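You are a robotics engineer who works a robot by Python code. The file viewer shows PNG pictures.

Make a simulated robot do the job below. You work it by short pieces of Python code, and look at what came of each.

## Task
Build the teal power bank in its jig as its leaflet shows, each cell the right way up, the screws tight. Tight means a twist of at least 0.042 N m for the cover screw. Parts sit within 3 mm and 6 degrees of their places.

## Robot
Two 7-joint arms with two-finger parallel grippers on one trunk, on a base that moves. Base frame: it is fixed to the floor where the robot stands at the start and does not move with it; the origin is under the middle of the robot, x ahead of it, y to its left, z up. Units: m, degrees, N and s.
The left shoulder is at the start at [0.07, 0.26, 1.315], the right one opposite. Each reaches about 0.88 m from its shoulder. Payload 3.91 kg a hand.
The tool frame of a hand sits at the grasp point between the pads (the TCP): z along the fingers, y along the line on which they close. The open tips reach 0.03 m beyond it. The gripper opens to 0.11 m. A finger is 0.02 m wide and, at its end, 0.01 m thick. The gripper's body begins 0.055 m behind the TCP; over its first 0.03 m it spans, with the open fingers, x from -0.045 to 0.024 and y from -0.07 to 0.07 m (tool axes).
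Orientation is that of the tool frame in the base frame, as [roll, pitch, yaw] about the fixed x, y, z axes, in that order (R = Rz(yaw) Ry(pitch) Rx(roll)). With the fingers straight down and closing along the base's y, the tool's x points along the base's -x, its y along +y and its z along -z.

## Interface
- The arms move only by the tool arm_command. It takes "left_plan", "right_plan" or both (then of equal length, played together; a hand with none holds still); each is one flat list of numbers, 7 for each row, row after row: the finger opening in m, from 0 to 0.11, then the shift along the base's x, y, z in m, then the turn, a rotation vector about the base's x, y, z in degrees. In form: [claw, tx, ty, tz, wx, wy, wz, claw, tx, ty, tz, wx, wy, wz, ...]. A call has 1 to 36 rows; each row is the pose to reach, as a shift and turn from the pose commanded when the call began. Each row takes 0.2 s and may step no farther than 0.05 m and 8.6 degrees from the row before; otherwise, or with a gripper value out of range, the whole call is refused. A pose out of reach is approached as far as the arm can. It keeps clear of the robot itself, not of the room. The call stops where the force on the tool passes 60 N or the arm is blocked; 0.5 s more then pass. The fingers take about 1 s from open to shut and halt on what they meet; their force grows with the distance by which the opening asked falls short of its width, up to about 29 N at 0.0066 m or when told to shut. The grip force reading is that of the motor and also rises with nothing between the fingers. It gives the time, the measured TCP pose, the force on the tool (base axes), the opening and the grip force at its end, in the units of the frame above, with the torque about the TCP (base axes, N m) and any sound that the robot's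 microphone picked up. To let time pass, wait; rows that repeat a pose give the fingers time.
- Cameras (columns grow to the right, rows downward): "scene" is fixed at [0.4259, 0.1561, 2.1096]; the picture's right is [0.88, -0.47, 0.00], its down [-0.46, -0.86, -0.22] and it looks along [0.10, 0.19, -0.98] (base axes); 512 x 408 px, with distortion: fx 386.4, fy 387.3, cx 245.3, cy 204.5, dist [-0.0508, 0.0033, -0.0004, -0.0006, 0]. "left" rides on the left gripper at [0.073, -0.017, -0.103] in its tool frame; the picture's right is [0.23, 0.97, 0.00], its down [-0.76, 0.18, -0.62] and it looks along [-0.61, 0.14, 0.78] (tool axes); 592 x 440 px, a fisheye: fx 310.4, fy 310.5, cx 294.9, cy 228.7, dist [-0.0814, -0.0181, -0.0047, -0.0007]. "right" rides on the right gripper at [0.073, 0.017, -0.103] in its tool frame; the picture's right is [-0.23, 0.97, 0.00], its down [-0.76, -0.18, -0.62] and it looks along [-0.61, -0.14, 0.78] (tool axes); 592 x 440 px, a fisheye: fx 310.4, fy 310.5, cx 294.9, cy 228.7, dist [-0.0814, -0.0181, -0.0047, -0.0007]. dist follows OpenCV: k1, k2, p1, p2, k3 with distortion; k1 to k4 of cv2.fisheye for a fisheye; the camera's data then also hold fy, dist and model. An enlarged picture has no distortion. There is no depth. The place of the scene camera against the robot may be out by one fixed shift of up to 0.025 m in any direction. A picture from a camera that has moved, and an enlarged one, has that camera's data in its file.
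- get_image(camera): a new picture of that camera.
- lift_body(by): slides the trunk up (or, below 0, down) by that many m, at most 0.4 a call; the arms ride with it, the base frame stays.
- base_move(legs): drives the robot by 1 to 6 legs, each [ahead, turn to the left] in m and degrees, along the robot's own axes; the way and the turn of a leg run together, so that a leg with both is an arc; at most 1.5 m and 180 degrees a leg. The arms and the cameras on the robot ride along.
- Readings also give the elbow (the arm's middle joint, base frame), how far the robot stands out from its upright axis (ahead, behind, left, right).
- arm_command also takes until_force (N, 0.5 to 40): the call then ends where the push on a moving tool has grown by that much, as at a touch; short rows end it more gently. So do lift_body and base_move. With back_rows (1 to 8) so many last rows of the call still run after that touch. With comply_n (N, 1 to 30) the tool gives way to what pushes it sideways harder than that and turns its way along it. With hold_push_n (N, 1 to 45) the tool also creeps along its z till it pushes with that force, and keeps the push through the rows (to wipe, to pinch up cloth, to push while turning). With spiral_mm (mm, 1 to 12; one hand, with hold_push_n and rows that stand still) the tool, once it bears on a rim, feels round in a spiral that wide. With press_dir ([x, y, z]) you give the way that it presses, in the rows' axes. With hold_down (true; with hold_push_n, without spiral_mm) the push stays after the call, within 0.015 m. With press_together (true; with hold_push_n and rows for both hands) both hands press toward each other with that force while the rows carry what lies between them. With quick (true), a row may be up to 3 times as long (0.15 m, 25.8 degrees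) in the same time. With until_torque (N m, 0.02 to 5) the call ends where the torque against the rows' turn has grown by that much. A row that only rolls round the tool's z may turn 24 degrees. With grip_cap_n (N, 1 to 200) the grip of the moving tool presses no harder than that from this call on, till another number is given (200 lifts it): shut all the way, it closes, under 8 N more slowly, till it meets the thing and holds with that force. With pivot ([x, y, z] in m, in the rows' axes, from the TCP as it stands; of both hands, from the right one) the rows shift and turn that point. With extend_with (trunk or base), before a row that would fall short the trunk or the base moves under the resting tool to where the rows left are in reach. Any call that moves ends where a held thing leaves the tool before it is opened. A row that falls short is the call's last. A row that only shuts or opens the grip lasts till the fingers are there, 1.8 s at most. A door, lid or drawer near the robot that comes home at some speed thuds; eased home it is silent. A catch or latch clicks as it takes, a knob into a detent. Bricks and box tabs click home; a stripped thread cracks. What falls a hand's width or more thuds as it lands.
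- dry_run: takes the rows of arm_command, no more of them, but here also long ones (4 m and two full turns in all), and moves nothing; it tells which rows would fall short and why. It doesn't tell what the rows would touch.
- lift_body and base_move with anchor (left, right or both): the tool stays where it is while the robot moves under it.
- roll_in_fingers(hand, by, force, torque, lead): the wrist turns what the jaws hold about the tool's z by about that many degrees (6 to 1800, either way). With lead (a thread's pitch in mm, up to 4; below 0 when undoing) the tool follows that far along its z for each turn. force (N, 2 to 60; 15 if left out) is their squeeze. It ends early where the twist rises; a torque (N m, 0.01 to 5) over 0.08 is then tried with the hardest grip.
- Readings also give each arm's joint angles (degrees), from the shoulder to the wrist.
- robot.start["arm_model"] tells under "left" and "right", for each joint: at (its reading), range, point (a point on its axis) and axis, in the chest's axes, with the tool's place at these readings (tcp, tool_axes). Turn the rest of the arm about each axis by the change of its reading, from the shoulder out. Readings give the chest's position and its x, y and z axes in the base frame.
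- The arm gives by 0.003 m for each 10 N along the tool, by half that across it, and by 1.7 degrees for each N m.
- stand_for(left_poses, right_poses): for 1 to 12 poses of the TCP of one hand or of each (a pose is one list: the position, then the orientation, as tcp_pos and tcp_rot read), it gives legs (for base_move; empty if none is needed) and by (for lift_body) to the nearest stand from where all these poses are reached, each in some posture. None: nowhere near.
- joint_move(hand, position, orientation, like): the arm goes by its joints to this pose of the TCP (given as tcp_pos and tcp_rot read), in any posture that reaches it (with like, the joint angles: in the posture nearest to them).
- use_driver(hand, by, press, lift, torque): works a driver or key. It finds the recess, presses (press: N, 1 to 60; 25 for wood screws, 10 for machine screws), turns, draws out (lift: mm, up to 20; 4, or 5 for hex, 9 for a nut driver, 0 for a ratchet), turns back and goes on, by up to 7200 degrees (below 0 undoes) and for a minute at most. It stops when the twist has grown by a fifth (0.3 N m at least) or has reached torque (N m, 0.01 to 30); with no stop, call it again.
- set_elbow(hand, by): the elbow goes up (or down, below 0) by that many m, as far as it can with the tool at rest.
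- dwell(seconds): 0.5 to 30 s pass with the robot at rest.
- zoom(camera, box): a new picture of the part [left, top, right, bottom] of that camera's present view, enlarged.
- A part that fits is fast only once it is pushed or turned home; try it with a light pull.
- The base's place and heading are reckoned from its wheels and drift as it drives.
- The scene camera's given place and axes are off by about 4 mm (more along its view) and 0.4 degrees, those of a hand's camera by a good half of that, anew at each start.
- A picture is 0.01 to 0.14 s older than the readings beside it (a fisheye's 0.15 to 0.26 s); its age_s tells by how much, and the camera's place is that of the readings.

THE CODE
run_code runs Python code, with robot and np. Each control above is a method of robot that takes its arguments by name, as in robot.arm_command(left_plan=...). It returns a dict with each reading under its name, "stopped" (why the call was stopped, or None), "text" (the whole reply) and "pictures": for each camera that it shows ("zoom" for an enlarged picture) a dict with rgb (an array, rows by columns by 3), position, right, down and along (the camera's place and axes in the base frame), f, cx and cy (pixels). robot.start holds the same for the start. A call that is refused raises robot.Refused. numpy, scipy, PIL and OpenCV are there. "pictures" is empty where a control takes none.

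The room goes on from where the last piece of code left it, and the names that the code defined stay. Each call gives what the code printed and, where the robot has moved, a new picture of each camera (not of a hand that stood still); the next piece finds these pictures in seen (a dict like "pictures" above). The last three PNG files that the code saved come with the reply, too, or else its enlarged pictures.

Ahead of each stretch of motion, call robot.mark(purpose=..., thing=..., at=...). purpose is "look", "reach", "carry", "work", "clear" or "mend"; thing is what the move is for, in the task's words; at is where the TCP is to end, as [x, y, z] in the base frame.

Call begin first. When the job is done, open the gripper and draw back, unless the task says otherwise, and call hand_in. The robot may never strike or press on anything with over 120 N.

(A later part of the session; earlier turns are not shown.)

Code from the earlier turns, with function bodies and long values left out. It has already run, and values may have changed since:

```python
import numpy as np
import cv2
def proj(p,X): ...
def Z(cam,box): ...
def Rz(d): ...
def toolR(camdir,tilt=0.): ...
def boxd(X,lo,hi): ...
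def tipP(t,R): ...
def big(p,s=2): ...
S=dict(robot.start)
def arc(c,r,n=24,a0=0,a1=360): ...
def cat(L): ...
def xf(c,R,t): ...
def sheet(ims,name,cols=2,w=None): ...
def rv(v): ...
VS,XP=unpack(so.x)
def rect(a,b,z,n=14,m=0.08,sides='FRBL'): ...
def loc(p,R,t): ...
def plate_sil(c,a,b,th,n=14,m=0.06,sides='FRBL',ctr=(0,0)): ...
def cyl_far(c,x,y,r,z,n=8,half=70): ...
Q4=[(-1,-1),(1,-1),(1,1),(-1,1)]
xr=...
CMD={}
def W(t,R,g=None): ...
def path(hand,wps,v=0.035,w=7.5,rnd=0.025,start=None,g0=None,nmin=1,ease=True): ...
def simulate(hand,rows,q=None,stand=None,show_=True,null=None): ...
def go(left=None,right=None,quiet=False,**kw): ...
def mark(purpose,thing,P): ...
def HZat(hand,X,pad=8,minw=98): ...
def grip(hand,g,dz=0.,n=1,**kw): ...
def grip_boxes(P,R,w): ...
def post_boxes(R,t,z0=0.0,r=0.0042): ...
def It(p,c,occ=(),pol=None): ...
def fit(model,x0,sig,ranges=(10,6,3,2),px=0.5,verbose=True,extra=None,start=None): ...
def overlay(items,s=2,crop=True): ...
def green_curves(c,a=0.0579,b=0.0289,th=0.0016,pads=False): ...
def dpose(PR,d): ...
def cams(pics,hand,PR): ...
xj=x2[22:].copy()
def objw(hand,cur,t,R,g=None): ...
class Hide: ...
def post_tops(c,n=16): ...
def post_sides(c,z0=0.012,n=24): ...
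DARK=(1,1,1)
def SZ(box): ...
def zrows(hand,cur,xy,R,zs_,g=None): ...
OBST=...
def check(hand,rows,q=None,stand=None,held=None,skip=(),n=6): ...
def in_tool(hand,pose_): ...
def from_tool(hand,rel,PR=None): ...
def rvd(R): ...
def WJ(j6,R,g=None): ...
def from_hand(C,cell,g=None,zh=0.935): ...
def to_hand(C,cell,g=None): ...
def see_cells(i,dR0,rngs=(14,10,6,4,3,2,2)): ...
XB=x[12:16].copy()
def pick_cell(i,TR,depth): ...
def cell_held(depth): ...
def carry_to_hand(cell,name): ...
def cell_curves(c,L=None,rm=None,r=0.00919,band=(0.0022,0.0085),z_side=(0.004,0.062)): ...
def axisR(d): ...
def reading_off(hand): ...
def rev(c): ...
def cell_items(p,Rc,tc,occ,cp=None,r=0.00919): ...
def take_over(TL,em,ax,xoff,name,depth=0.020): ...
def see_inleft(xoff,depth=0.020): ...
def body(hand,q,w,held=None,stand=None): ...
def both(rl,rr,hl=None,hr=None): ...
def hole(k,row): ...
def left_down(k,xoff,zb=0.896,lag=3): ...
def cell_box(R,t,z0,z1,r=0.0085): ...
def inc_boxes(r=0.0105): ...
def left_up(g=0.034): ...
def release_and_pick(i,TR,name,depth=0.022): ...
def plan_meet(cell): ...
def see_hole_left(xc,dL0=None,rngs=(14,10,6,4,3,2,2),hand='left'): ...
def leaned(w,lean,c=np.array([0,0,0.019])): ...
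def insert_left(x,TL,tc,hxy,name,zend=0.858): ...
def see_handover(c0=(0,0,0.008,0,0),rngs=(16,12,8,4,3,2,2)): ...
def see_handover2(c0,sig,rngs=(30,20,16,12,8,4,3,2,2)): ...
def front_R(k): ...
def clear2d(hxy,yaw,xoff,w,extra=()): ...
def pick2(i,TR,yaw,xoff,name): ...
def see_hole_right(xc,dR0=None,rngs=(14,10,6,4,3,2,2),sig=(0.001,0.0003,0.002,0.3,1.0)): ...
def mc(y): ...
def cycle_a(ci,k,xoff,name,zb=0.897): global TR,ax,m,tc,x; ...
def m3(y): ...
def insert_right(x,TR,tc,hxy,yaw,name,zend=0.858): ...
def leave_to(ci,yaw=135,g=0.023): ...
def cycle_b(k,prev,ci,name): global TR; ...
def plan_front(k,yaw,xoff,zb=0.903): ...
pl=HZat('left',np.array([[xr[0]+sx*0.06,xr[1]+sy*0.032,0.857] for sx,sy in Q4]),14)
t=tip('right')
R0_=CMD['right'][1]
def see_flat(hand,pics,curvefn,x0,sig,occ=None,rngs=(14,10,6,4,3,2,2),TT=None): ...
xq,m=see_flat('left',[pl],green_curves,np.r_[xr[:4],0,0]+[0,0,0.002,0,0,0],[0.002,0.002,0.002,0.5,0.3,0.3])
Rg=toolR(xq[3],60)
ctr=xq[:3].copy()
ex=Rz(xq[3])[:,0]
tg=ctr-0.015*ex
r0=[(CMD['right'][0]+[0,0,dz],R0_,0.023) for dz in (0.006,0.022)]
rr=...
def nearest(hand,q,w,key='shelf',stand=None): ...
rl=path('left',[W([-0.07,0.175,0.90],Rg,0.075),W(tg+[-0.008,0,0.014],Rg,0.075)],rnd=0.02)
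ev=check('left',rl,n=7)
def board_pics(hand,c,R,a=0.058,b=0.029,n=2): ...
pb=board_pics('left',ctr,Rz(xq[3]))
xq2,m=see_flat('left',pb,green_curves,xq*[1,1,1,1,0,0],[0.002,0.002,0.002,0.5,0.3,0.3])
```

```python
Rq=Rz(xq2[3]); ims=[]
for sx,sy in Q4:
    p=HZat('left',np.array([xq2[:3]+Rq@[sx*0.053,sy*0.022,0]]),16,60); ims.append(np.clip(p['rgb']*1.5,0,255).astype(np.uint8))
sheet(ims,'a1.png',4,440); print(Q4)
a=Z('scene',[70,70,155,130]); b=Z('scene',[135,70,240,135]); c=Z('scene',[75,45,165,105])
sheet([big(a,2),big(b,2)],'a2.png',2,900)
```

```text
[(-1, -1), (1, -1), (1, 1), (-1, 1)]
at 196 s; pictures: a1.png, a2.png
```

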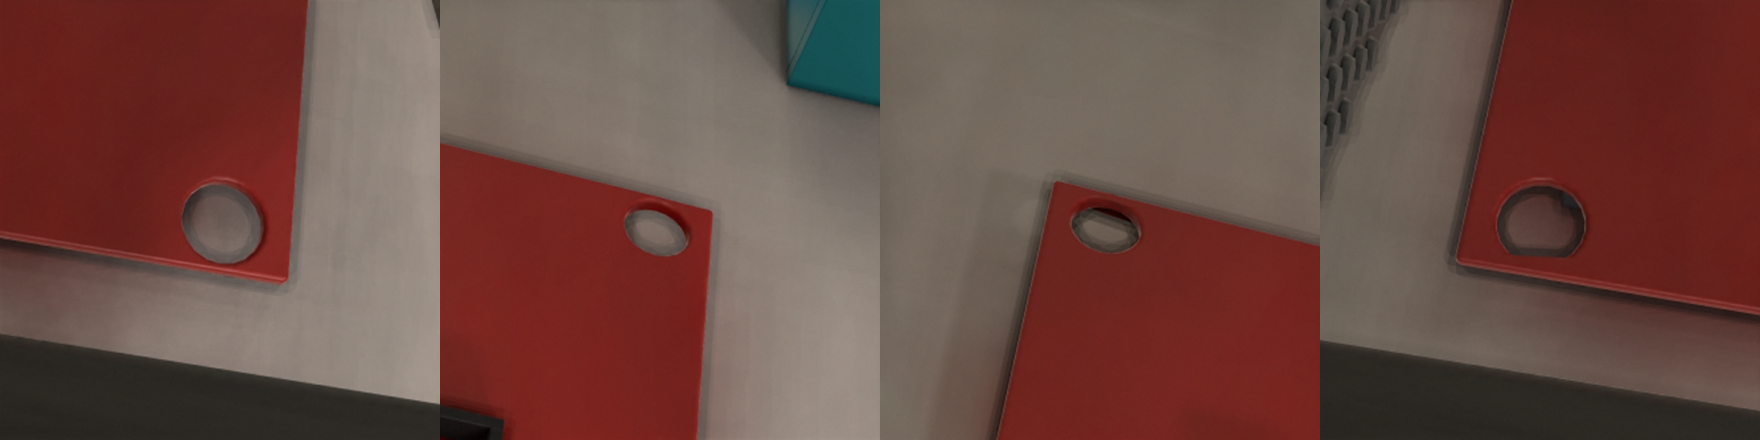

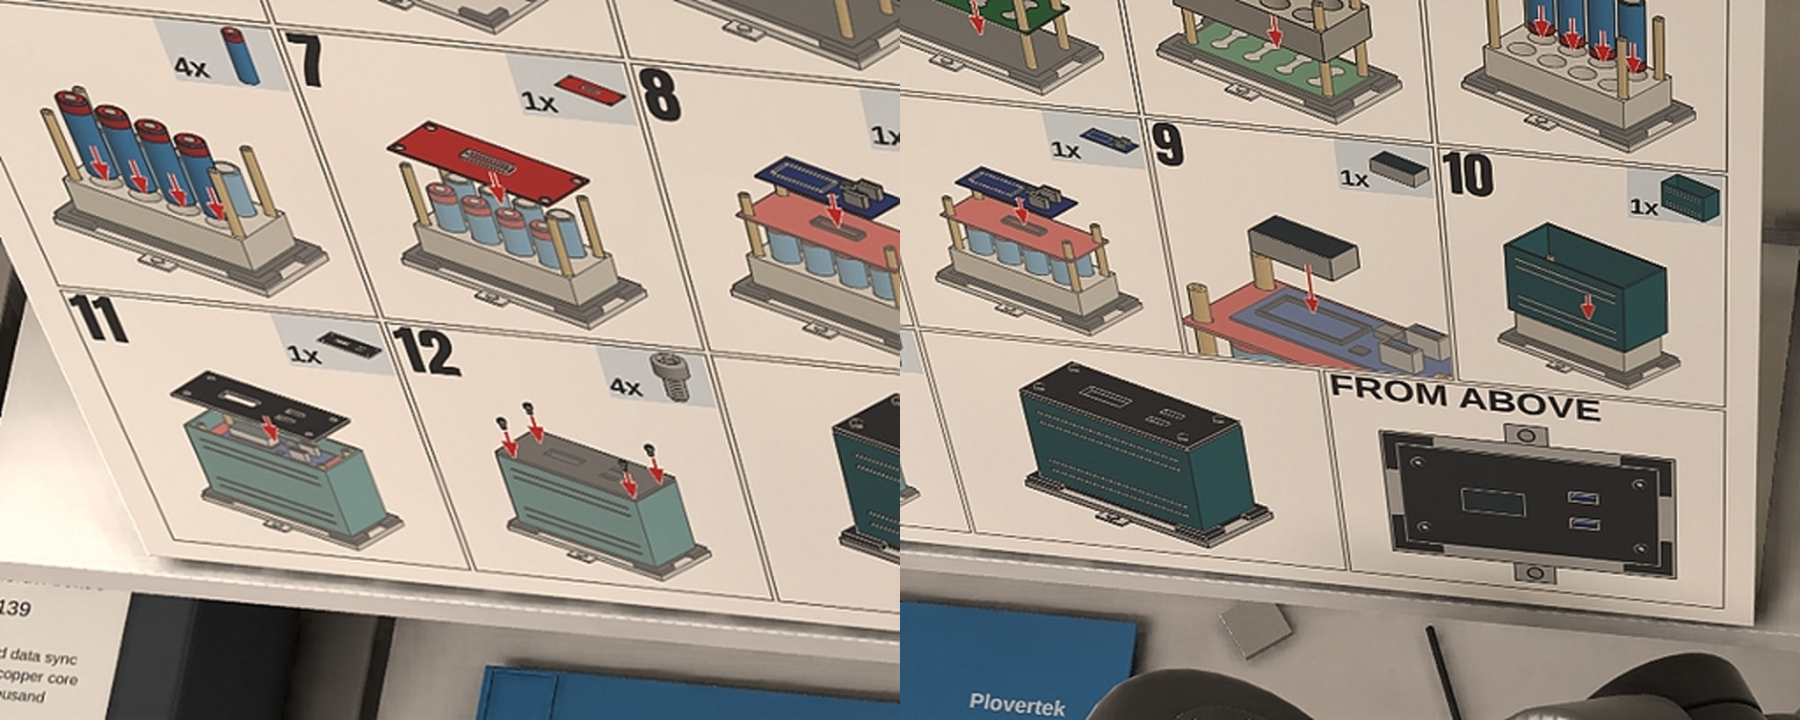

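```python
Rb2=rv([xq2[4]*0.7,xq2[5]*0.7,0])@Rz(xq2[3]); Rg=Rb2@toolR(0,60); tg=xq2[:3]+Rb2@[-0.015,0,0.0025]
mark('reach','red board',tipP(tg,Rg)); r=go(left=path('left',[W(tg,Rg,0.068)],v=0.007),until_force=5)
if not r['stopped']:
    r=grip('left',0.0)
    pb=board_pics('left',xq2[:3],Rz(xq2[3])); xq3,m=see_flat('left',pb,green_curves,xq2,[0.002,0.002,0.002,0.5,0.5,0.5]); sheet(overlay(m(xq3)),'a1.png',2,600)
```

```text
left tip [ -9.1 220.2 862.3] off [-0.4  0.1 -0.7] [ 0.4  0.  -0.2] w 68.5 grip 0.0 F [0.3 0.2 0.3] M [ 0.02  0.   -0.03]
   q [54, 20, -108, 46, 6, 30, -117] elbow [-0.38  0.09  1.19] clear 0.024 bench trunk 1.412
   t 197.1 stopped: None ["left joints allow a turn about the tool's z of: [90.0, -360.0]"]
left tip [ -8.8 219.8 862.1] off [-0.1 -0.3 -0.9] [ 0.4 -0.1 -0.1] w 56.5 grip 28.7 F [1.2 0.2 1. ] M [-0.04  0.   -0.01]
   q [54, 20, -108, 46, 6, 30, -117] elbow [-0.38  0.09  1.19] clear 0.023 bench trunk 1.412
   t 198.1 stopped: None ['left_mean force: [0.02, 0.19, 0.28]', 'right_mean force: [0.02, 0.4, 0.0]', "left joints allow a turn about the tool's z of: [90.0, -360.0]"]
fit: 85 edges, median 0.37 px, inliers 80% | 25:0.46 60:0.35
obj [  7.05 218.93 860.34] [-4.02 -0.37  0.35] sd [0.07 0.03 0.11] [0.03 0.1  0.07]
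at 198 s; pictures: scene, left, a1.png
```

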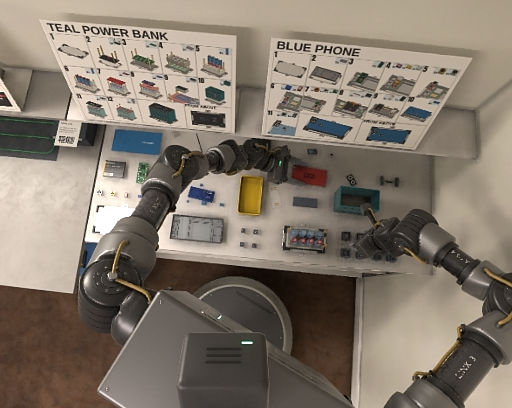

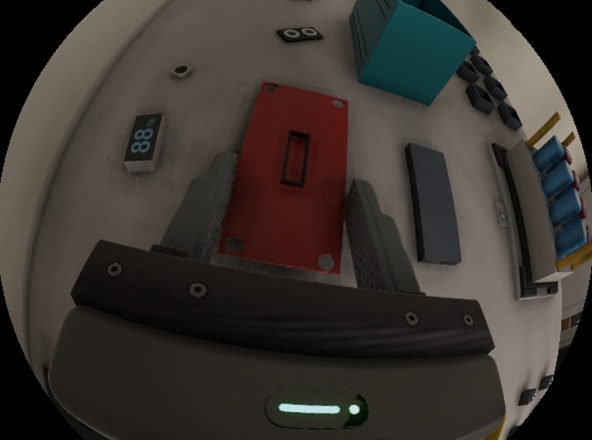

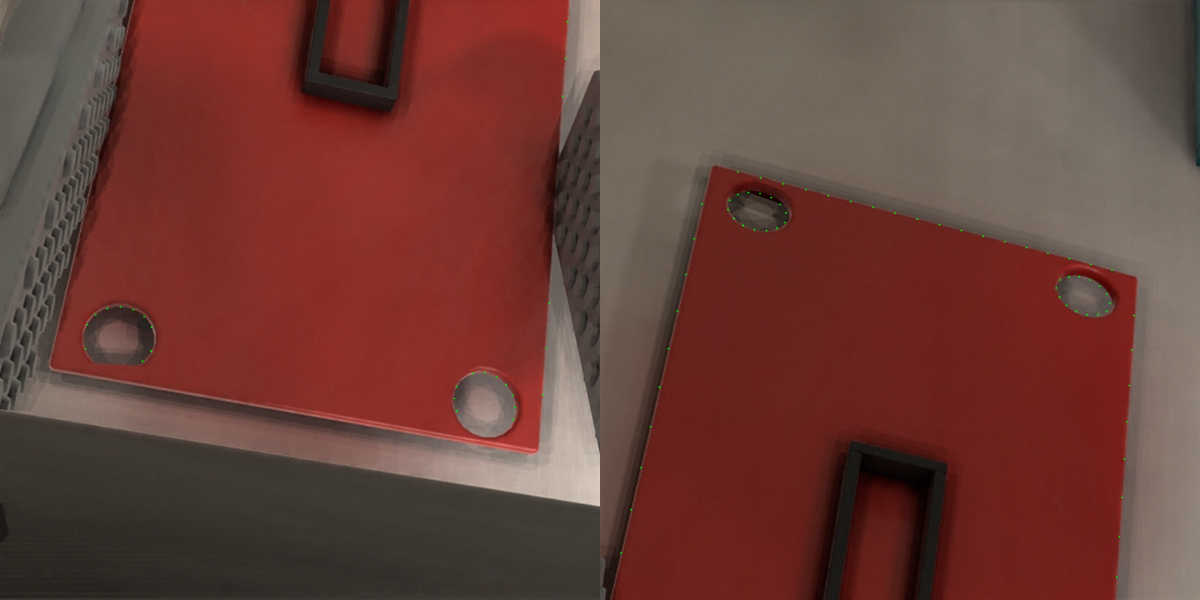

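```python
Rq=rv([xq3[4],xq3[5],0])@Rz(xq3[3]); cur=(xq3[:3].copy(),Rq)
P,R=CMD['left']; red_in=((cur[0]-P)@R,R.T@Rq); print(red_in[0]*1000)
hp=np.array([red_in[0]+red_in[1]@[a,b,-0.0016] for a in np.linspace(-0.058,0.058,9) for b in (-0.029,0,0.029)])
TB=np.array([0.0040,0.0017])
wp=[objw('left',cur,cur[0]+[0,-0.004,0.016],Rq),objw('left',cur,[0.006,0.15,0.905],Rz(-2.5)),objw('left',cur,[0.005,0.085,0.968],Rz(-1)),objw('left',cur,[*TB,0.968],Rz(0)),objw('left',cur,[*TB,0.956],Rz(0))]
rl=path('left',wp,v=0.028,rnd=0.01); check('left',rl,held=hp,skip=('red',),n=7); both(rl,[(*CMD['right'],0.05)],hp)
print([((a[0]+a[1]@red_in[0])*1000).round(0).astype(int).tolist() for a in rl])
```

```text
[ 5.6571  0.0782 45.0477]
left 12 rows err 0.0000 margin 34 end [  53.   33. -111.  109.   13.  -23. -127.] [-0.46  0.1   1.2 ] postsR 5@11 postsL 5@11 shelf 23@1 tray 27@0 cover 29@0 shell 30@3 bench 33@0
both [214, 196, 175, 156, 137, 120, 101, 84, 67, 58, 59, 62]
[[7, 217, 869], [7, 200, 883], [6, 177, 893], [6, 153, 904], [6, 134, 921], [5, 115, 939], [5, 96, 957], [5, 74, 968], [5, 48, 968], [4, 22, 968], [4, 3, 964], [4, 2, 956]]
at 198 s; pictures: none, as the robot has not moved
```

```python
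mark('carry','red board',rl[-1][0]); r=go(left=rl+[rl[-1]])
def grip_boxes2(P,R,w):
    B_=grip_boxes(P,R,w); B_[0]=(R,P,[-0.03,-0.066,-0.10],[0.0245,0.066,-0.0555]); return B_
def plate_hide(R,t,a=0.058,b=0.029,holes=True,rh=0.0036):
    def f(p,X):
        o=loc(p,R,t); d=(X-t)@R-o; hid=np.zeros(len(X),bool)
        for z in (0,-0.0016):
            s=(z-o[2])/d[:,2]; q=o+d*s[:,None]; ins=(np.abs(q[:,0])<a+0.0004)&(np.abs(q[:,1])<b+0.0004)&(s<1)&(s>0)
            if holes: ins&=np.hypot(np.abs(q[:,0])-0.053,np.abs(q[:,1])-0.022)>rh
            hid|=ins
        return hid
    return Hide(f)
cur=from_tool('left',red_in); print(cur[0])
pL=[HZat('left',np.array([cur[0]+cur[1]@[sx*0.055,sy*0.026,z] for sy in (-1,1) for z in (0,-0.012)]),14) for sx in (-1,1)]
pR=[HZat('right',np.array([[XB[0]+sx*0.056,XB[1]+sy*0.029,z] for sx,sy in Q4 for z in (0.889,0.955)]),10)]
pS=SZ([275,212,340,262])
sheet([big(p,2) for p in pL+pR+[pS]],'a1.png',2,590)
```

```text
left tip [-10.3   2.2 959.1] off [1.6 0.6 0.6] [ 0.2  0.1 -0.2] w 56.5 grip 29.2 F [ 0.9 -0.5  0.4] M [ 0.01 -0.    0.02]
   q [53, 33, -112, 109, 13, -23, -127] elbow [-0.46  0.1   1.2 ] clear 0.096 leaf trunk 1.412
   t 200.9 stopped: None ["left joints allow a turn about the tool's z of: [50.0, -320.0]"]
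[0.004  0.0017 0.956 ]
at 201 s; pictures: scene, left, a1.png
```

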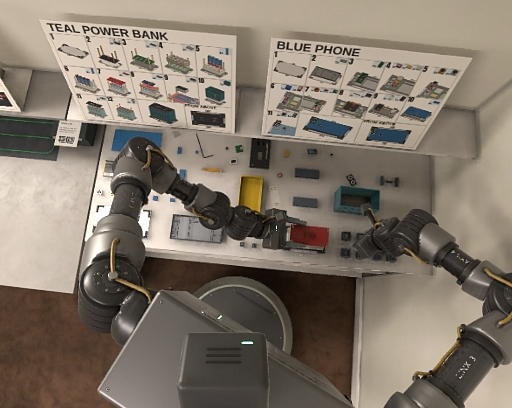

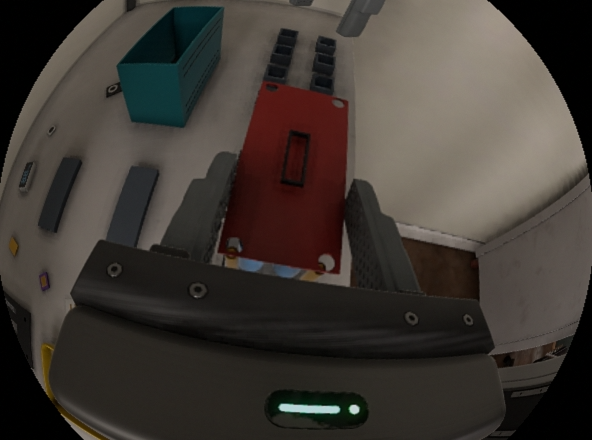

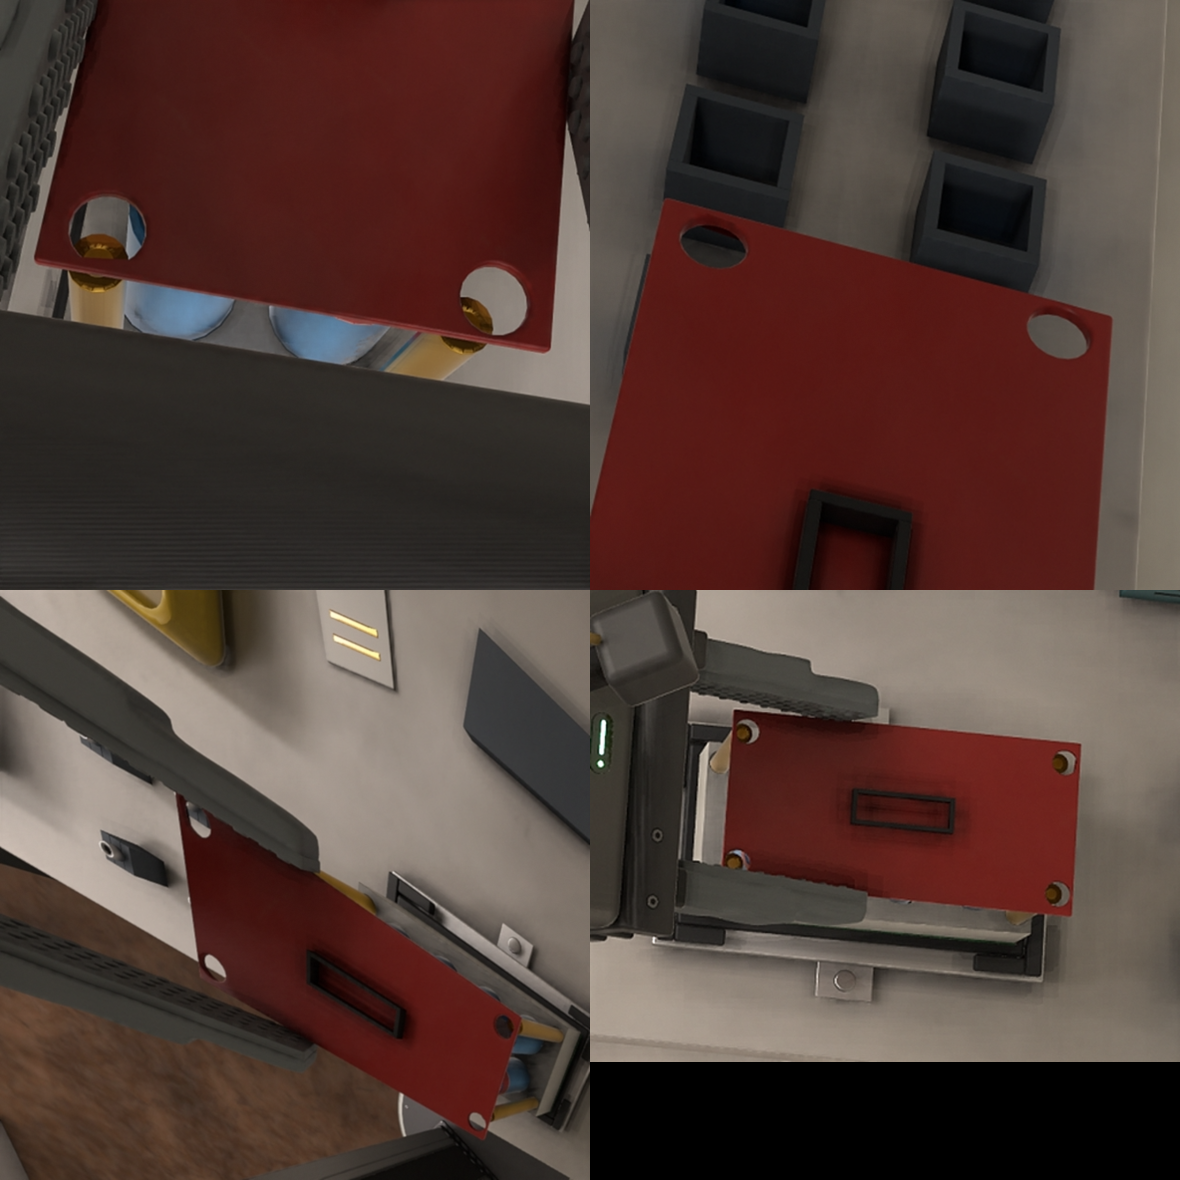

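```python
print(xj,type(DARK))
def scene_cams(pics,d):
    c=VS['s']; out=[]
    for p in pics:
        q=dict(p); q['position']=np.array(p['position'])+[d[0],d[1],0]; out.append(q)
    return out
def post_items(q,tb,Rb_,occ,z0=0.034):
    c=loc(q,Rb_,tb); o=occ+post_boxes(Rb_,tb,r=0.0022)
    return [It(q,xf(cat([post_sides(c,z0,20),post_tops(c,12)]),Rb_,tb),o)]
def post_ring(q,tb,Rb_,occ): return [It(q,xf(cat([arc([sx*0.053,sy*0.022,0.0887],0.00347,16) for sx,sy in Q4]),Rb_,tb),occ)]
pR=[HZat('right',np.array([[XB[0]+0.056,XB[1]+sy*0.029,z] for sy in (-1,1) for z in (0.889,0.955)]),10),pR[0]]
def see_board(pL,pR,pS,cur0,start=None,rngs=(12,8,6,4,3,2,2)):
    tb=XB[:3]; Rb_=Rz(XB[3]); dl=reading_off('left')*[0.7,0.7,1,0.8,0.8,0.8]; dr=reading_off('right')*[0.7,0.7,1,0.8,0.8,0.8]
    rel=in_tool('left',cur0)
    def m(x):
        TL=dpose(CMD['left'],x[:6]); TR=dpose(CMD['right'],x[6:12]); t,R=from_tool('left',rel,TL); t=t+x[12:15]; R=rv(x[15:18])@R
        gb=grip_boxes2(*TL,S['left_width']+0.002)+grip_boxes(*TR,S['right_width']); hid=[plate_hide(R,t)]; ib=inc_boxes(0.0112); out=[]
        for q in cams(pL,'left',TL)+cams(pR,'right',TR)+scene_cams(pS,x[18:20]):
            out.append(It(q,xf(green_curves(loc(q,R,t)),R,t),gb)); out+=post_items(q,tb,Rb_,gb+hid+ib)
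        return out
    x,sd=fit(m,np.r_[dl,dr,np.zeros(8)],[0.0015]*3+[0.25]*3+[0.0015]*3+[0.25]*3+[0.0005]*3+[0.3,0.6,0.3]+[0.0004]*2,ranges=rngs,start=start)
    TL=dpose(CMD['left'],x[:6]); t,R=from_tool('left',rel,TL); t=t+x[12:15]; R=rv(x[15:18])@R
    print((x*1000).round(2)); print('board',(t*1000).round(2),rvd(R).round(2),'vs posts',((t-tb)*1000).round(2)); return x,m,(t,R)
x,m,curT=see_board(pL,pR,[pS],cur)
sheet(overlay(m(x)),'a1.png',3,590)
```

```text
[ 0.0046  0.002   0.8563 -0.0652  0.0626  0.0335  0.0061  0.0179  0.002 ] <class 'tuple'>
fit: 631 edges, median 0.41 px, inliers 84% | 50:0.65 25:0.33 58:0.54 54:0.69 78:0.49 115:0.31 82:0.20 106:0.43 63:0.28
[   0.63   -1.07    1.12  177.51   50.39 -259.78    0.45   -1.01   -1.64 -416.25 -105.14   60.45    0.12   -0.01    0.    231.24  -40.38  -37.18    0.03
   -0.22]
board [  4.73   0.48 957.09] [ 0.41  0.01 -0.3 ] vs posts [  0.64  -1.1  100.  ]
at 201 s; pictures: a1.png
```

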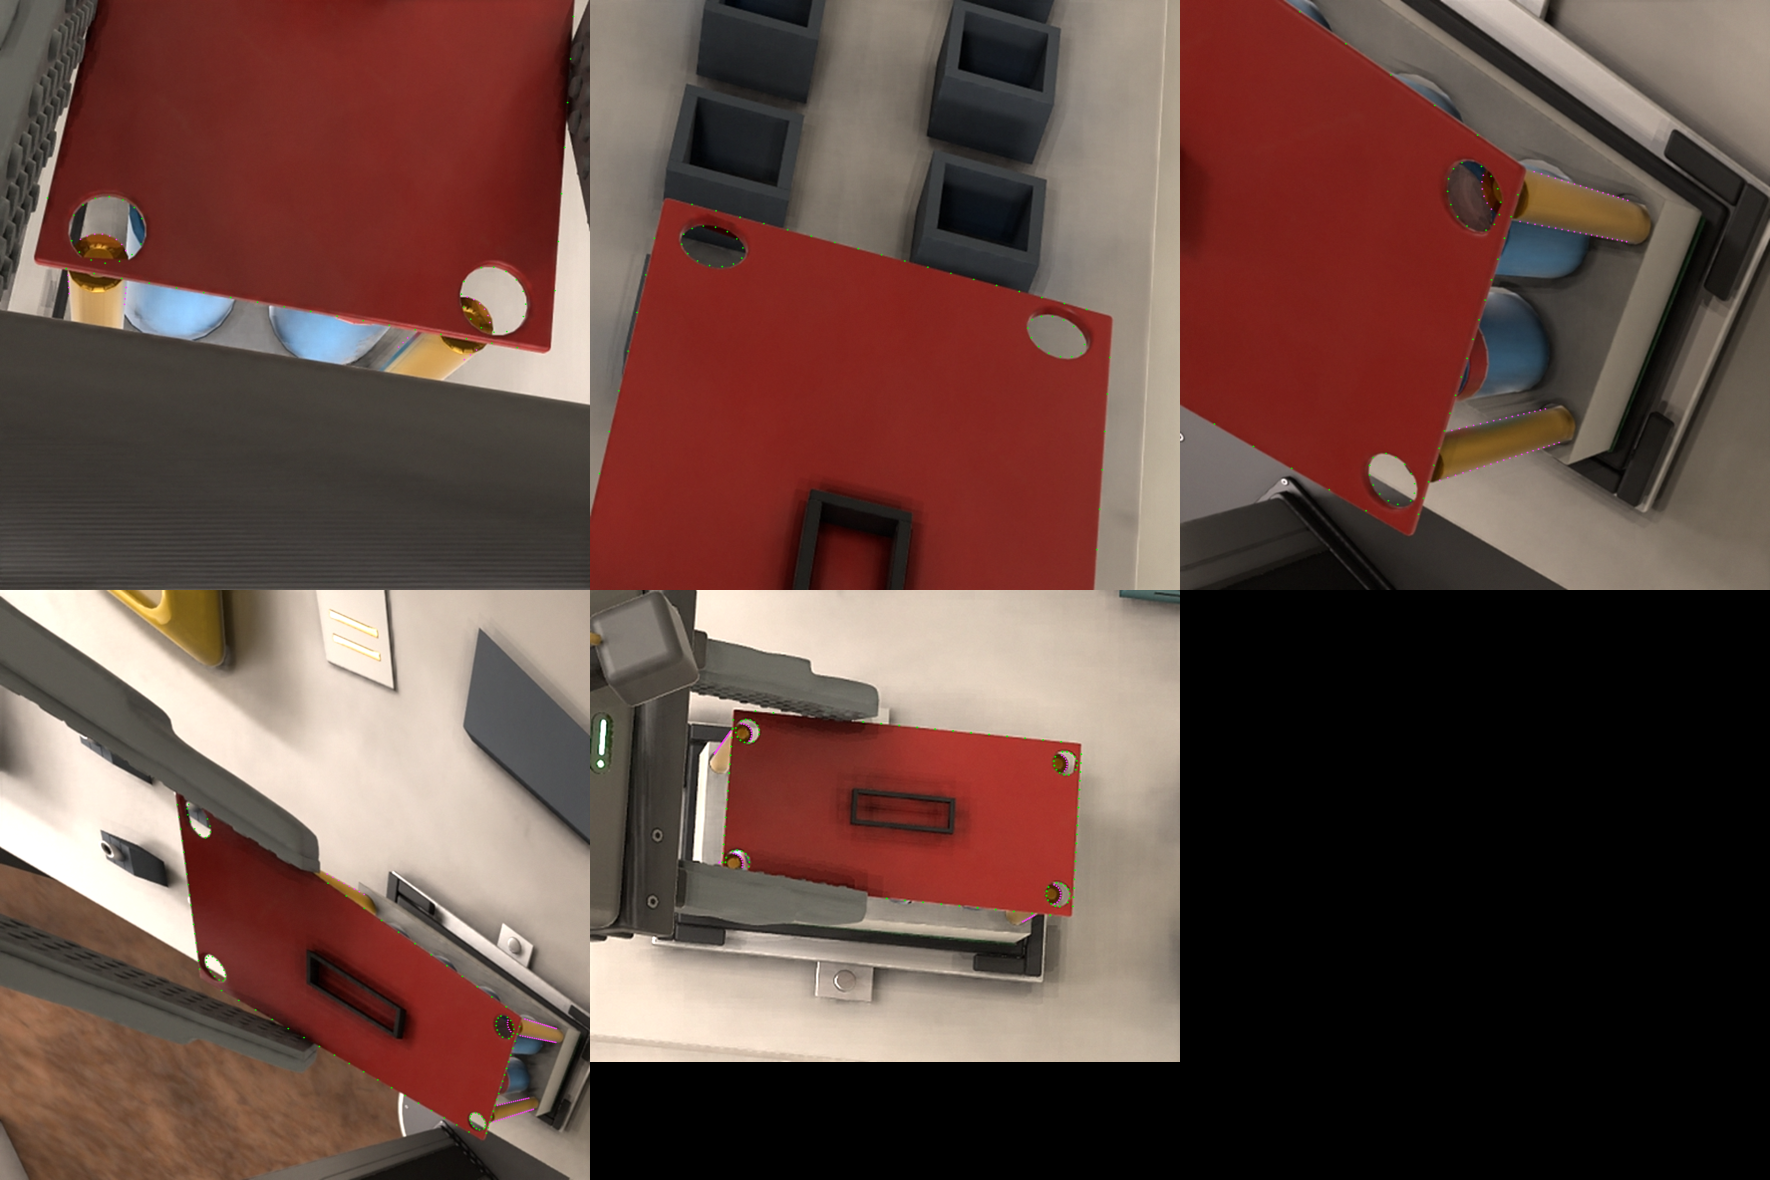

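```python
zs_=[0.9555,0.952,0.9500,0.9497,0.9497]
rows=zrows('left',curT,XB[:2],Rz(XB[3]),zs_); rel=in_tool('left',curT)
r=go(left=rows,until_force=3)
cur=from_tool('left',red_in)
def pics_board(cur):
    pL=[HZat('left',np.array([cur[0]+cur[1]@[sx*0.055,sy*0.026,z] for sy in (-1,1) for z in (0,-0.012)]),14) for sx in (-1,1)]
    pR=[HZat('right',np.array([[XB[0]+0.056,XB[1]+sy*0.029,z] for sy in (-1,1) for z in (0.889,0.955)]),10),HZat('right',np.array([[XB[0]+sx*0.056,XB[1]+sy*0.029,z] for sx,sy in Q4 for z in (0.889,0.955)]),10)]
    return pL,pR,[SZ([275,212,340,262])]
PB=pics_board(cur); x,m,curT=see_board(*PB,cur,start=x)
ims=overlay(m(x)); sheet([ims[0],ims[2],ims[4]],'a1.png',3,590)
```

```text
left tip [-10.9   3.1 951.3] off [ 0.5 -0.1  0.1] [-0.  0. -0.] w 56.5 grip 29.1 F [ 1.2 -0.3 -0.5] M [ 0.03  0.01 -0.04]
   q [52, 33, -112, 108, 13, -22, -127] elbow [-0.46  0.1   1.2 ] clear 0.098 leaf trunk 1.412
   t 202.4 stopped: stopped in row 5 (left hand): the force on the tool changed by as much as was asked; the commanded pose now lies on the row's line, as far along as the tool got ["left joints allow a turn about the tool's z of: [50.0, -320.0]", "stopped in row 5 (left hand): the force on the tool changed by as much as was asked; the commanded pose now lies on the row's line, as far along as the tool got"]
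fit: 631 edges, median 0.47 px, inliers 77% | 51:0.42 21:0.58 57:0.43 7:0.41 54:0.50 66:0.43 117:0.58 87:0.52 109:0.32 62:0.97
[   0.86   -0.77    0.57 -250.65  -38.47   86.27    1.61   -0.16   -1.91 -667.91  546.03  112.03    0.18   -0.03   -0.14  181.68 -102.57  -53.24    1.01
    0.46]
board [  5.54   2.47 949.07] [-0.3  -0.1   0.17] vs posts [ 1.46  0.89 91.98]
at 202 s; pictures: scene, left, a1.png
```

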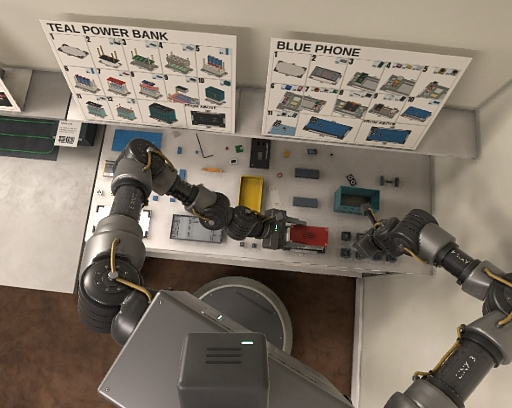

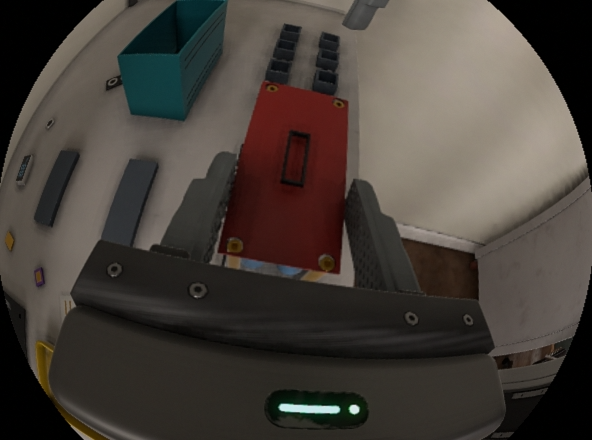

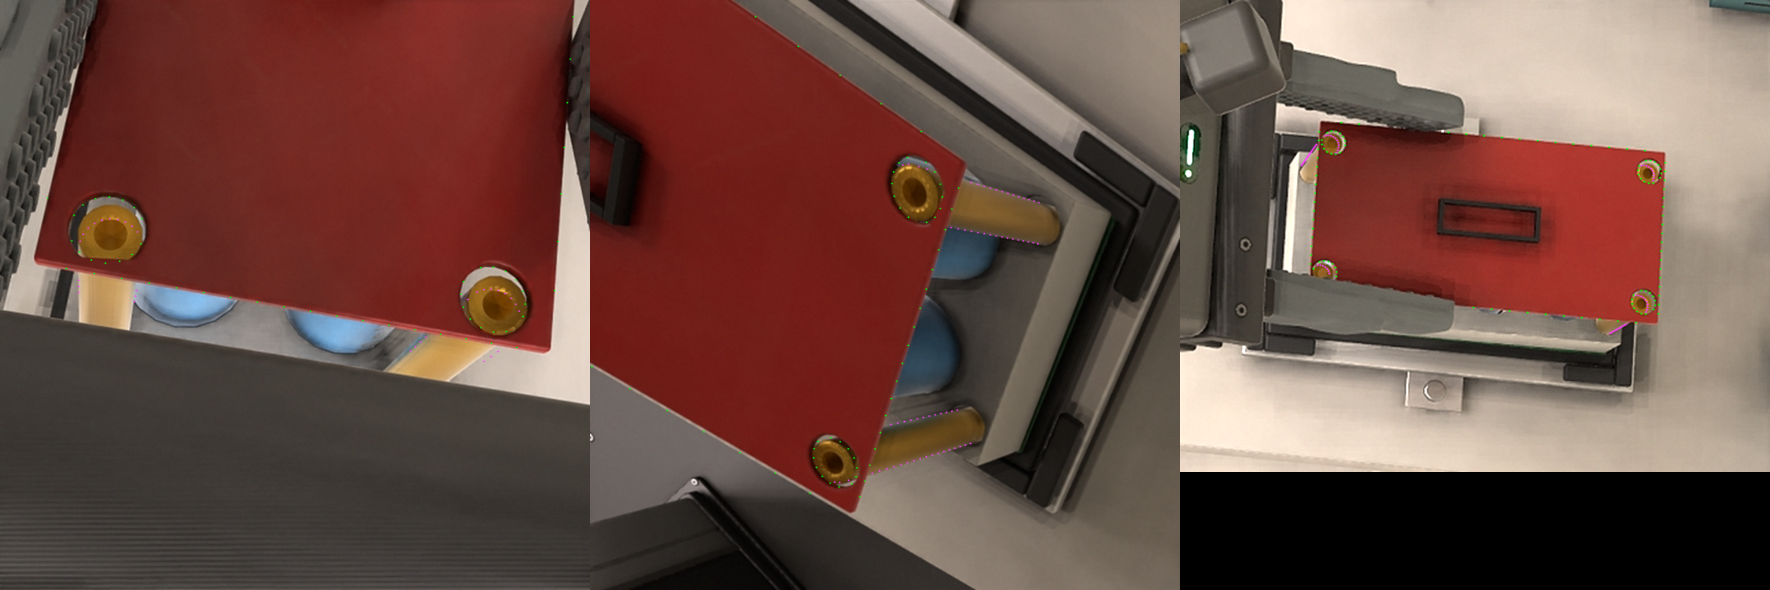

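```python
def hole_pics(cur,hand,pad=16): return [HZat(hand,np.array([cur[0]+cur[1]@[sx*0.053,sy*0.022,0]]),pad,98*2) for sx,sy in Q4]
cur=from_tool('left',red_in); print(cur[0])
hl=hole_pics(cur,'left'); hr=hole_pics((cur[0],cur[1]),'right')
def crop(p,X,h=90,s=4):
    uv=proj(p,np.array([X]))[0]; x0,y0=int(uv[0]-h),int(uv[1]-h); im=np.zeros((2*h,2*h,3),np.uint8); src=p['rgb'][max(y0,0):y0+2*h,max(x0,0):x0+2*h]; im[max(-y0,0):max(-y0,0)+src.shape[0],max(-x0,0):max(-x0,0)+src.shape[1]]=src
    return np.clip(cv2.resize(im,None,fx=s,fy=s,interpolation=cv2.INTER_CUBIC)*1.6,0,255).astype(np.uint8)
Xs=[cur[0]+cur[1]@[sx*0.053,sy*0.022,-0.001] for sx,sy in Q4]
sheet([crop(p,X) for p,X in zip(hl+hr,Xs+Xs)],'a1.png',4,440)
```

```text
[0.0045 0.0033 0.9486]
at 202 s; pictures: a1.png
```

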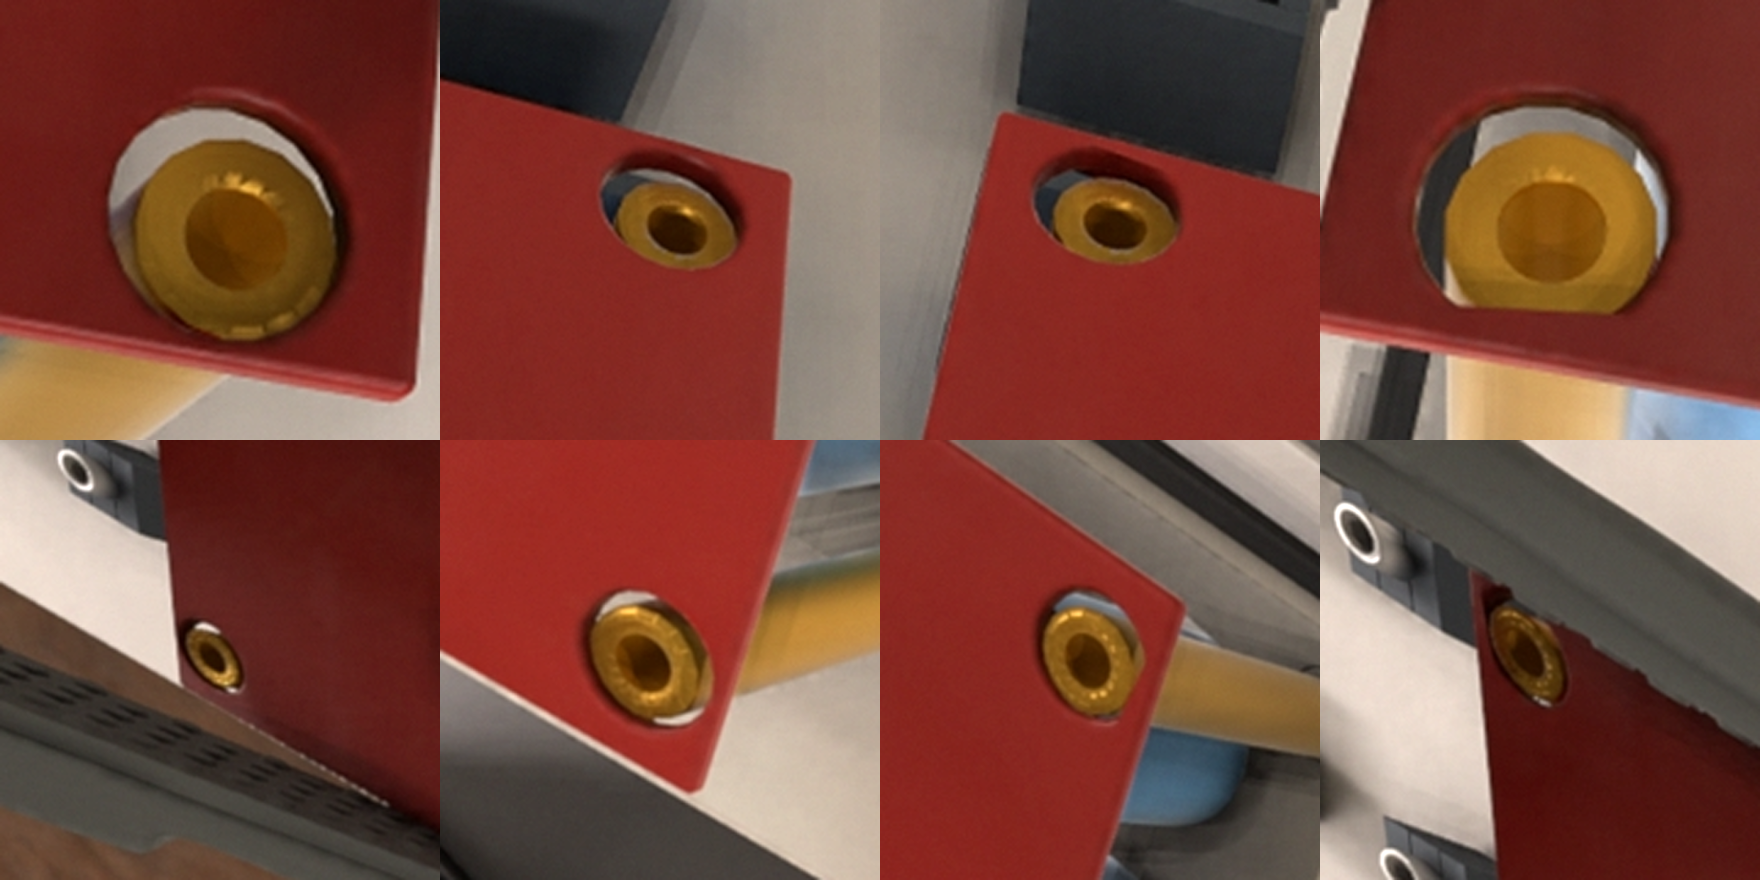

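```python
def click_ring(p,X0,r,z,tb,Rb_,rngs=(14,8,4,3,2)):
    pass
tb=XB[:3]; Rb_=Rz(XB[3]); rel=in_tool('left',cur)
dr=reading_off('right')*[0.7,0.7,1,0.8,0.8,0.8]
# stage 1: board only, in each camera
def mb(x):
    t=cur[0]+x[:3]; R=rv(x[3:6])@cur[1]; gb=grip_boxes2(*CMD['left'],0.0585)
    return [It(q,xf(green_curves(loc(q,R,t)),R,t),gb) for q in PB[0]+hl]
xb,sd=fit(mb,np.zeros(6),[0.001]*3+[0.4]*3,ranges=(6,4,3,2,2)); tB=cur[0]+xb[:3]; RB_=rv(xb[3:6])@cur[1]; print(xb*1000)
def mbr(x):
    T=dpose(CMD['right'],x); gb=grip_boxes2(*CMD['left'],0.0585)
    return [It(q,xf(green_curves(loc(q,RB_,tB)),RB_,tB),gb) for q in cams(PB[1]+hr[1:3],'right',T)]
xr2,sd=fit(mbr,dr+[0,0,0.002,0,0,0],[0.002]*3+[0.4]*3,ranges=(16,10,6,4,3,2,2)); print(xr2*1000); hrq=cams(hr,'right',dpose(CMD['right'],xr2))
def mp(x):
    out=[]; R=RB_@rv([x[4],x[5],0])@Rz(x[3]); t=tB+RB_@x[:3]; hid=[plate_hide(RB_,tB,rh=0.0039)]
    for q,k in list(zip(hl,range(4)))+list(zip(hrq[:3],range(3))):
        sx,sy=Q4[k]; c=loc(q,R,t)
        out.append(It(q,xf(cat([arc([sx*0.053,sy*0.022,0],0.0017,20),cyl_far(c,sx*0.053,sy*0.022,0.00347,-0.0003,14,80)]),R,t),hid))
    return out
xp,sd=fit(mp,[-0.0005,-0.0003,-0.0012,0,0,0],[0.0005]*3+[0.3]*3,ranges=(5,4,3,2,2)); print('post tops in board frame',xp*1000,sd*1000)
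ims=overlay(mp(xp),s=4); qs=hl+hrq[:3]
def cropi(im,p,X,h=90,s=4):
    uv=(proj(p,np.array([X]))[0]*s).astype(int); H=h*s; im=np.pad(im,((H,H),(H,H),(0,0))); return im[uv[1]:uv[1]+2*H,uv[0]:uv[0]+2*H]
sheet([cropi(i,p,X,70) for i,p,X in zip(ims,qs,Xs+Xs[:3])],'a1.png',4,440)
```

```text
fit: 224 edges, median 0.43 px, inliers 71% | 51:0.43 56:0.44 26:0.72 34:0.35 37:0.37 20:1.16
[   0.2521   -0.0353   -0.2511  178.3916 -165.1476  -39.7455]
fit: 273 edges, median 0.36 px, inliers 80% | 53:0.41 118:0.38 53:0.39 49:0.23
[   1.1907    0.7024   -0.1063 -500.5217   59.2814  167.0557]
fit: 211 edges, median 0.57 px, inliers 68% | 32:0.72 31:0.26 31:0.33 34:0.55 34:0.31 29:0.90 20:2.01
post tops in board frame [  -0.6607   -0.5654   -0.5136 -153.5485   20.8226  174.7783] [ 0.0206  0.0158  0.0372 15.8026 72.8023 29.1357]
at 202 s; pictures: a1.png
```

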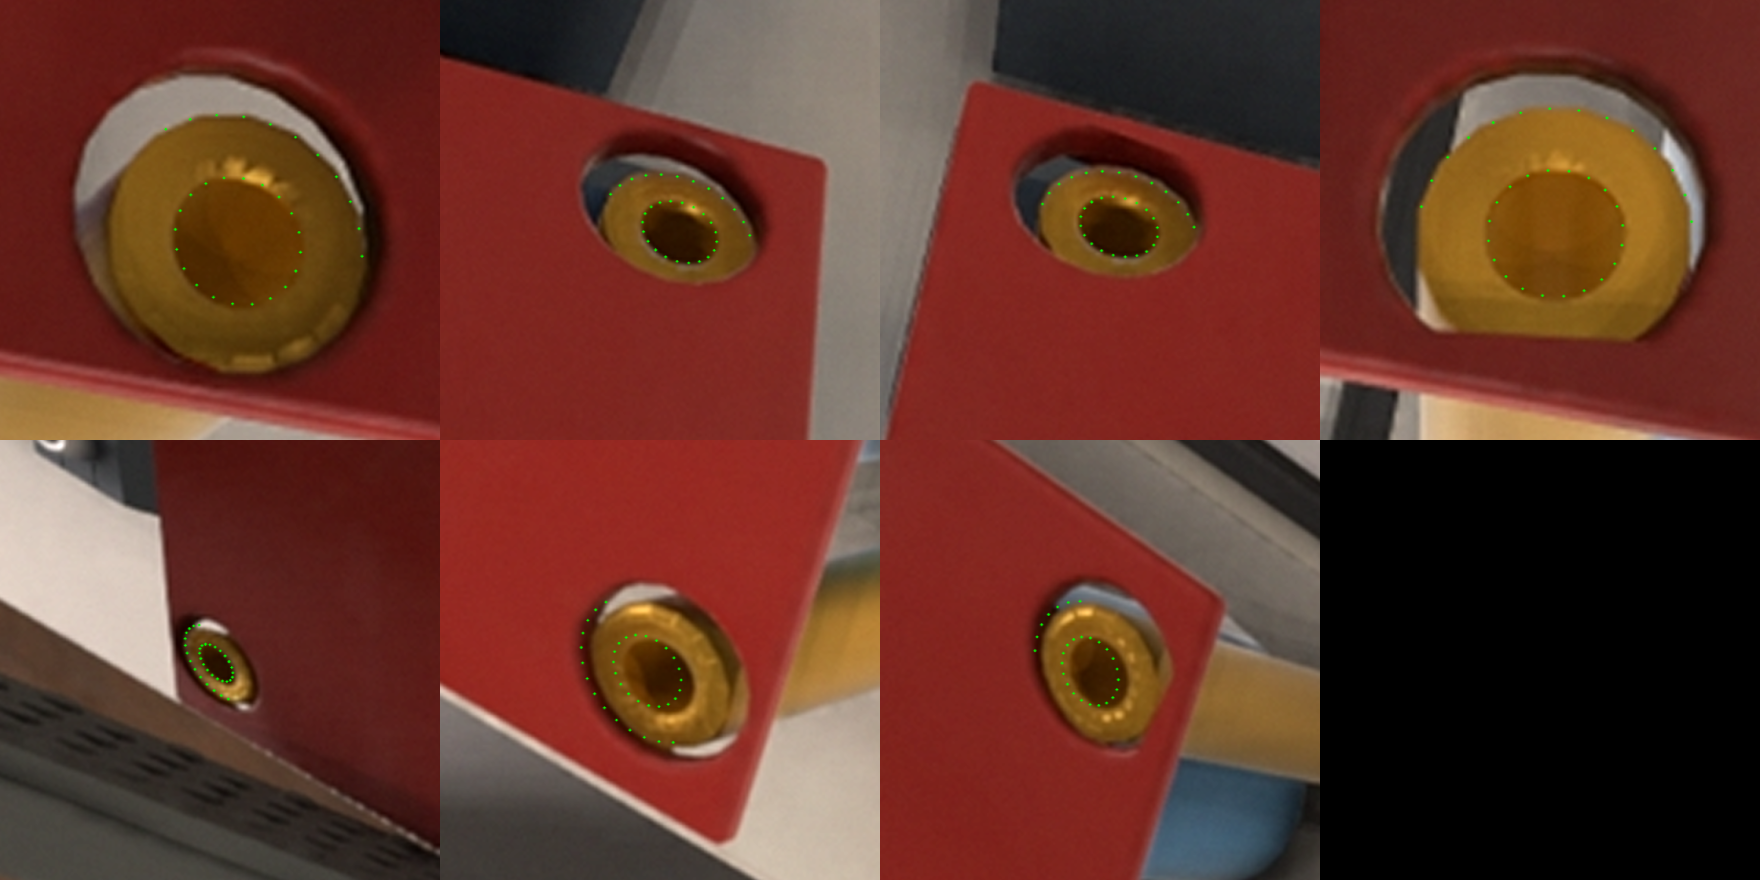

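```python
curB=(tB,RB_); tgt=tB+RB_@[-0.00045,-0.0005,0]; Rt=Rz(np.degrees(np.arctan2(RB_[1,0],RB_[0,0]))-0.12)
rows=zrows('left',curB,tgt[:2],Rt,tB[2]-np.array([0.0003,0.002,0.005,0.009,0.013,0.016,0.018,0.0195,0.021,0.0225]))
c0=CMD['left'][0][2]; mark('carry','red board',rows[-3][0]); r=go(left=rows,until_force=4); print('travel',(c0-CMD['left'][0][2])*1000)
```

```text
left tip [-12.1   2.1 931.4] off [ 0.  -0.2 -0.5] [ 0.  -0.  -0.1] w 56.5 grip 29.5 F [-0.6  0.2  0.9] M [ 0.05  0.02 -0.02]
   q [50, 32, -112, 104, 14, -20, -128] elbow [-0.46  0.09  1.19] clear 0.094 bench trunk 1.412
   t 205.1 stopped: stopped in row 10 (left hand): the force on the tool changed by as much as was asked; the commanded pose now lies on the row's line, as far along as the tool got ["left joints allow a turn about the tool's z of: [50.0, -340.0]", "stopped in row 10 (left hand): the force on the tool changed by as much as was asked; the commanded pose now lies on the row's line, as far along as the tool got"]
travel 19.281218802484457
at 205 s; pictures: scene, left
```

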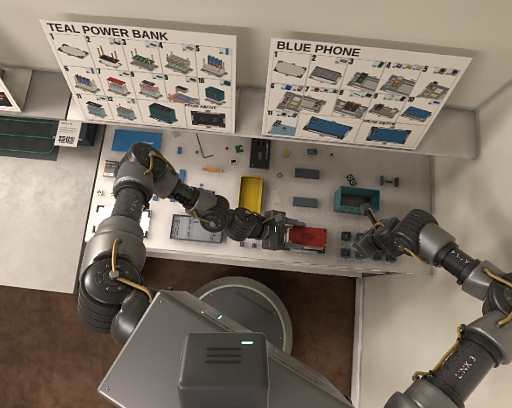

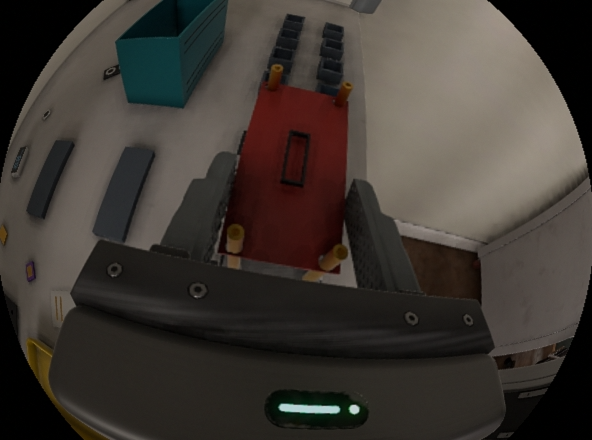

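```python
cur=from_tool('left',red_in)
def frame_curves(c,ai,bi,ao,bo,h,n=10):
    L=[rect(ai,bi,h,n),rect(ao,bo,h,n)]
    near={'F':c[1]<-bo,'B':c[1]>bo,'L':c[0]<-ao,'R':c[0]>ao}; far={'F':c[1]>-bi,'B':c[1]<bi,'L':c[0]>-ai,'R':c[0]<ai}
    for s in 'FRBL':
        if near[s]: L.append(rect(ao,bo,0,n,0.06,s))
    return cat(L)
pl=HZat('left',np.array([cur[0]+cur[1]@[sx*0.018,sy*0.008,0.002] for sx,sy in Q4]),10); pl2=HZat('left',np.array([cur[0]+cur[1]@[sx*0.058,sy*0.029,0.002] for sx,sy in Q4]),14)
pr=HZat('right',np.array([cur[0]+cur[1]@[sx*0.018,sy*0.008,0.002] for sx,sy in Q4]),10); pr2=HZat('right',np.array([cur[0]+cur[1]@[sx*0.058,sy*0.029,z] for sx,sy in Q4 for z in (0,0.018)]),10)
def mb(x):
    TL=dpose(CMD['left'],x[:6]); TR=dpose(CMD['right'],x[6:12]); t=XB[:3]+x[12:15]; R=rv(x[15:18]); gb=grip_boxes2(*TL,0.0585); out=[]
    for q in cams([pl2],'left',TL)+cams([pr2],'right',TR):
        c=loc(q,R,t); out.append(It(q,xf(plate_sil(c,0.0579,0.0289,0.0016,24),R,t),gb+post_boxes(Rz(XB[3]),XB[:3])))
        out+=post_items(q,XB[:3],Rz(XB[3]),gb,0.074)
    return out
xb,sd=fit(mb,np.r_[0.001,-0.0008,-0.001,0,0,0,xr2-[0,0,0.001,0,0,0],0,0,0.071,0,0,0],[0.0015]*3+[0.3]*3+[0.0015]*3+[0.3]*3+[0.0005,0.0005,0.001,0.3,0.3,0.3],ranges=(14,10,6,4,3,2,2)); print((xb*1000).round(2))
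TL=dpose(CMD['left'],xb[:6]); TR=dpose(CMD['right'],xb[6:12]); tR=XB[:3]+xb[12:15]; RR=rv(xb[15:18]); qs=cams([pl],'left',TL)+cams([pr],'right',TR)
def ms(y): return [It(q,xf(frame_curves(loc(q,RR,tR+RR@[y[5],y[6],0]),*y[:5]),RR,tR+RR@[y[5],y[6],0])) for q in qs]
ys,sd=fit(ms,[0.0145,0.004,0.0165,0.006,0.004,0,0],[0.001]*7,ranges=(16,10,6,4,3,2,2)); print(ys*1000)
sheet(overlay(mb(xb))+overlay(ms(ys)),'a1.png',2,590)
```

```text
fit: 551 edges, median 0.29 px, inliers 91% | 76:0.25 206:0.25 76:0.18 193:0.36
[   0.69   -0.42   -1.58 -220.81  -80.34    4.36    0.89   -0.85   -1.44 -460.46 -107.14   40.87    0.59    0.47   70.64   24.73   75.8    41.17]
fit: 197 edges, median 0.32 px, inliers 90% | 98:0.30 99:0.34
[15.4232  4.4678 16.9388  5.8595  3.634  -0.2751 -0.1367]
at 205 s; pictures: a1.png
```

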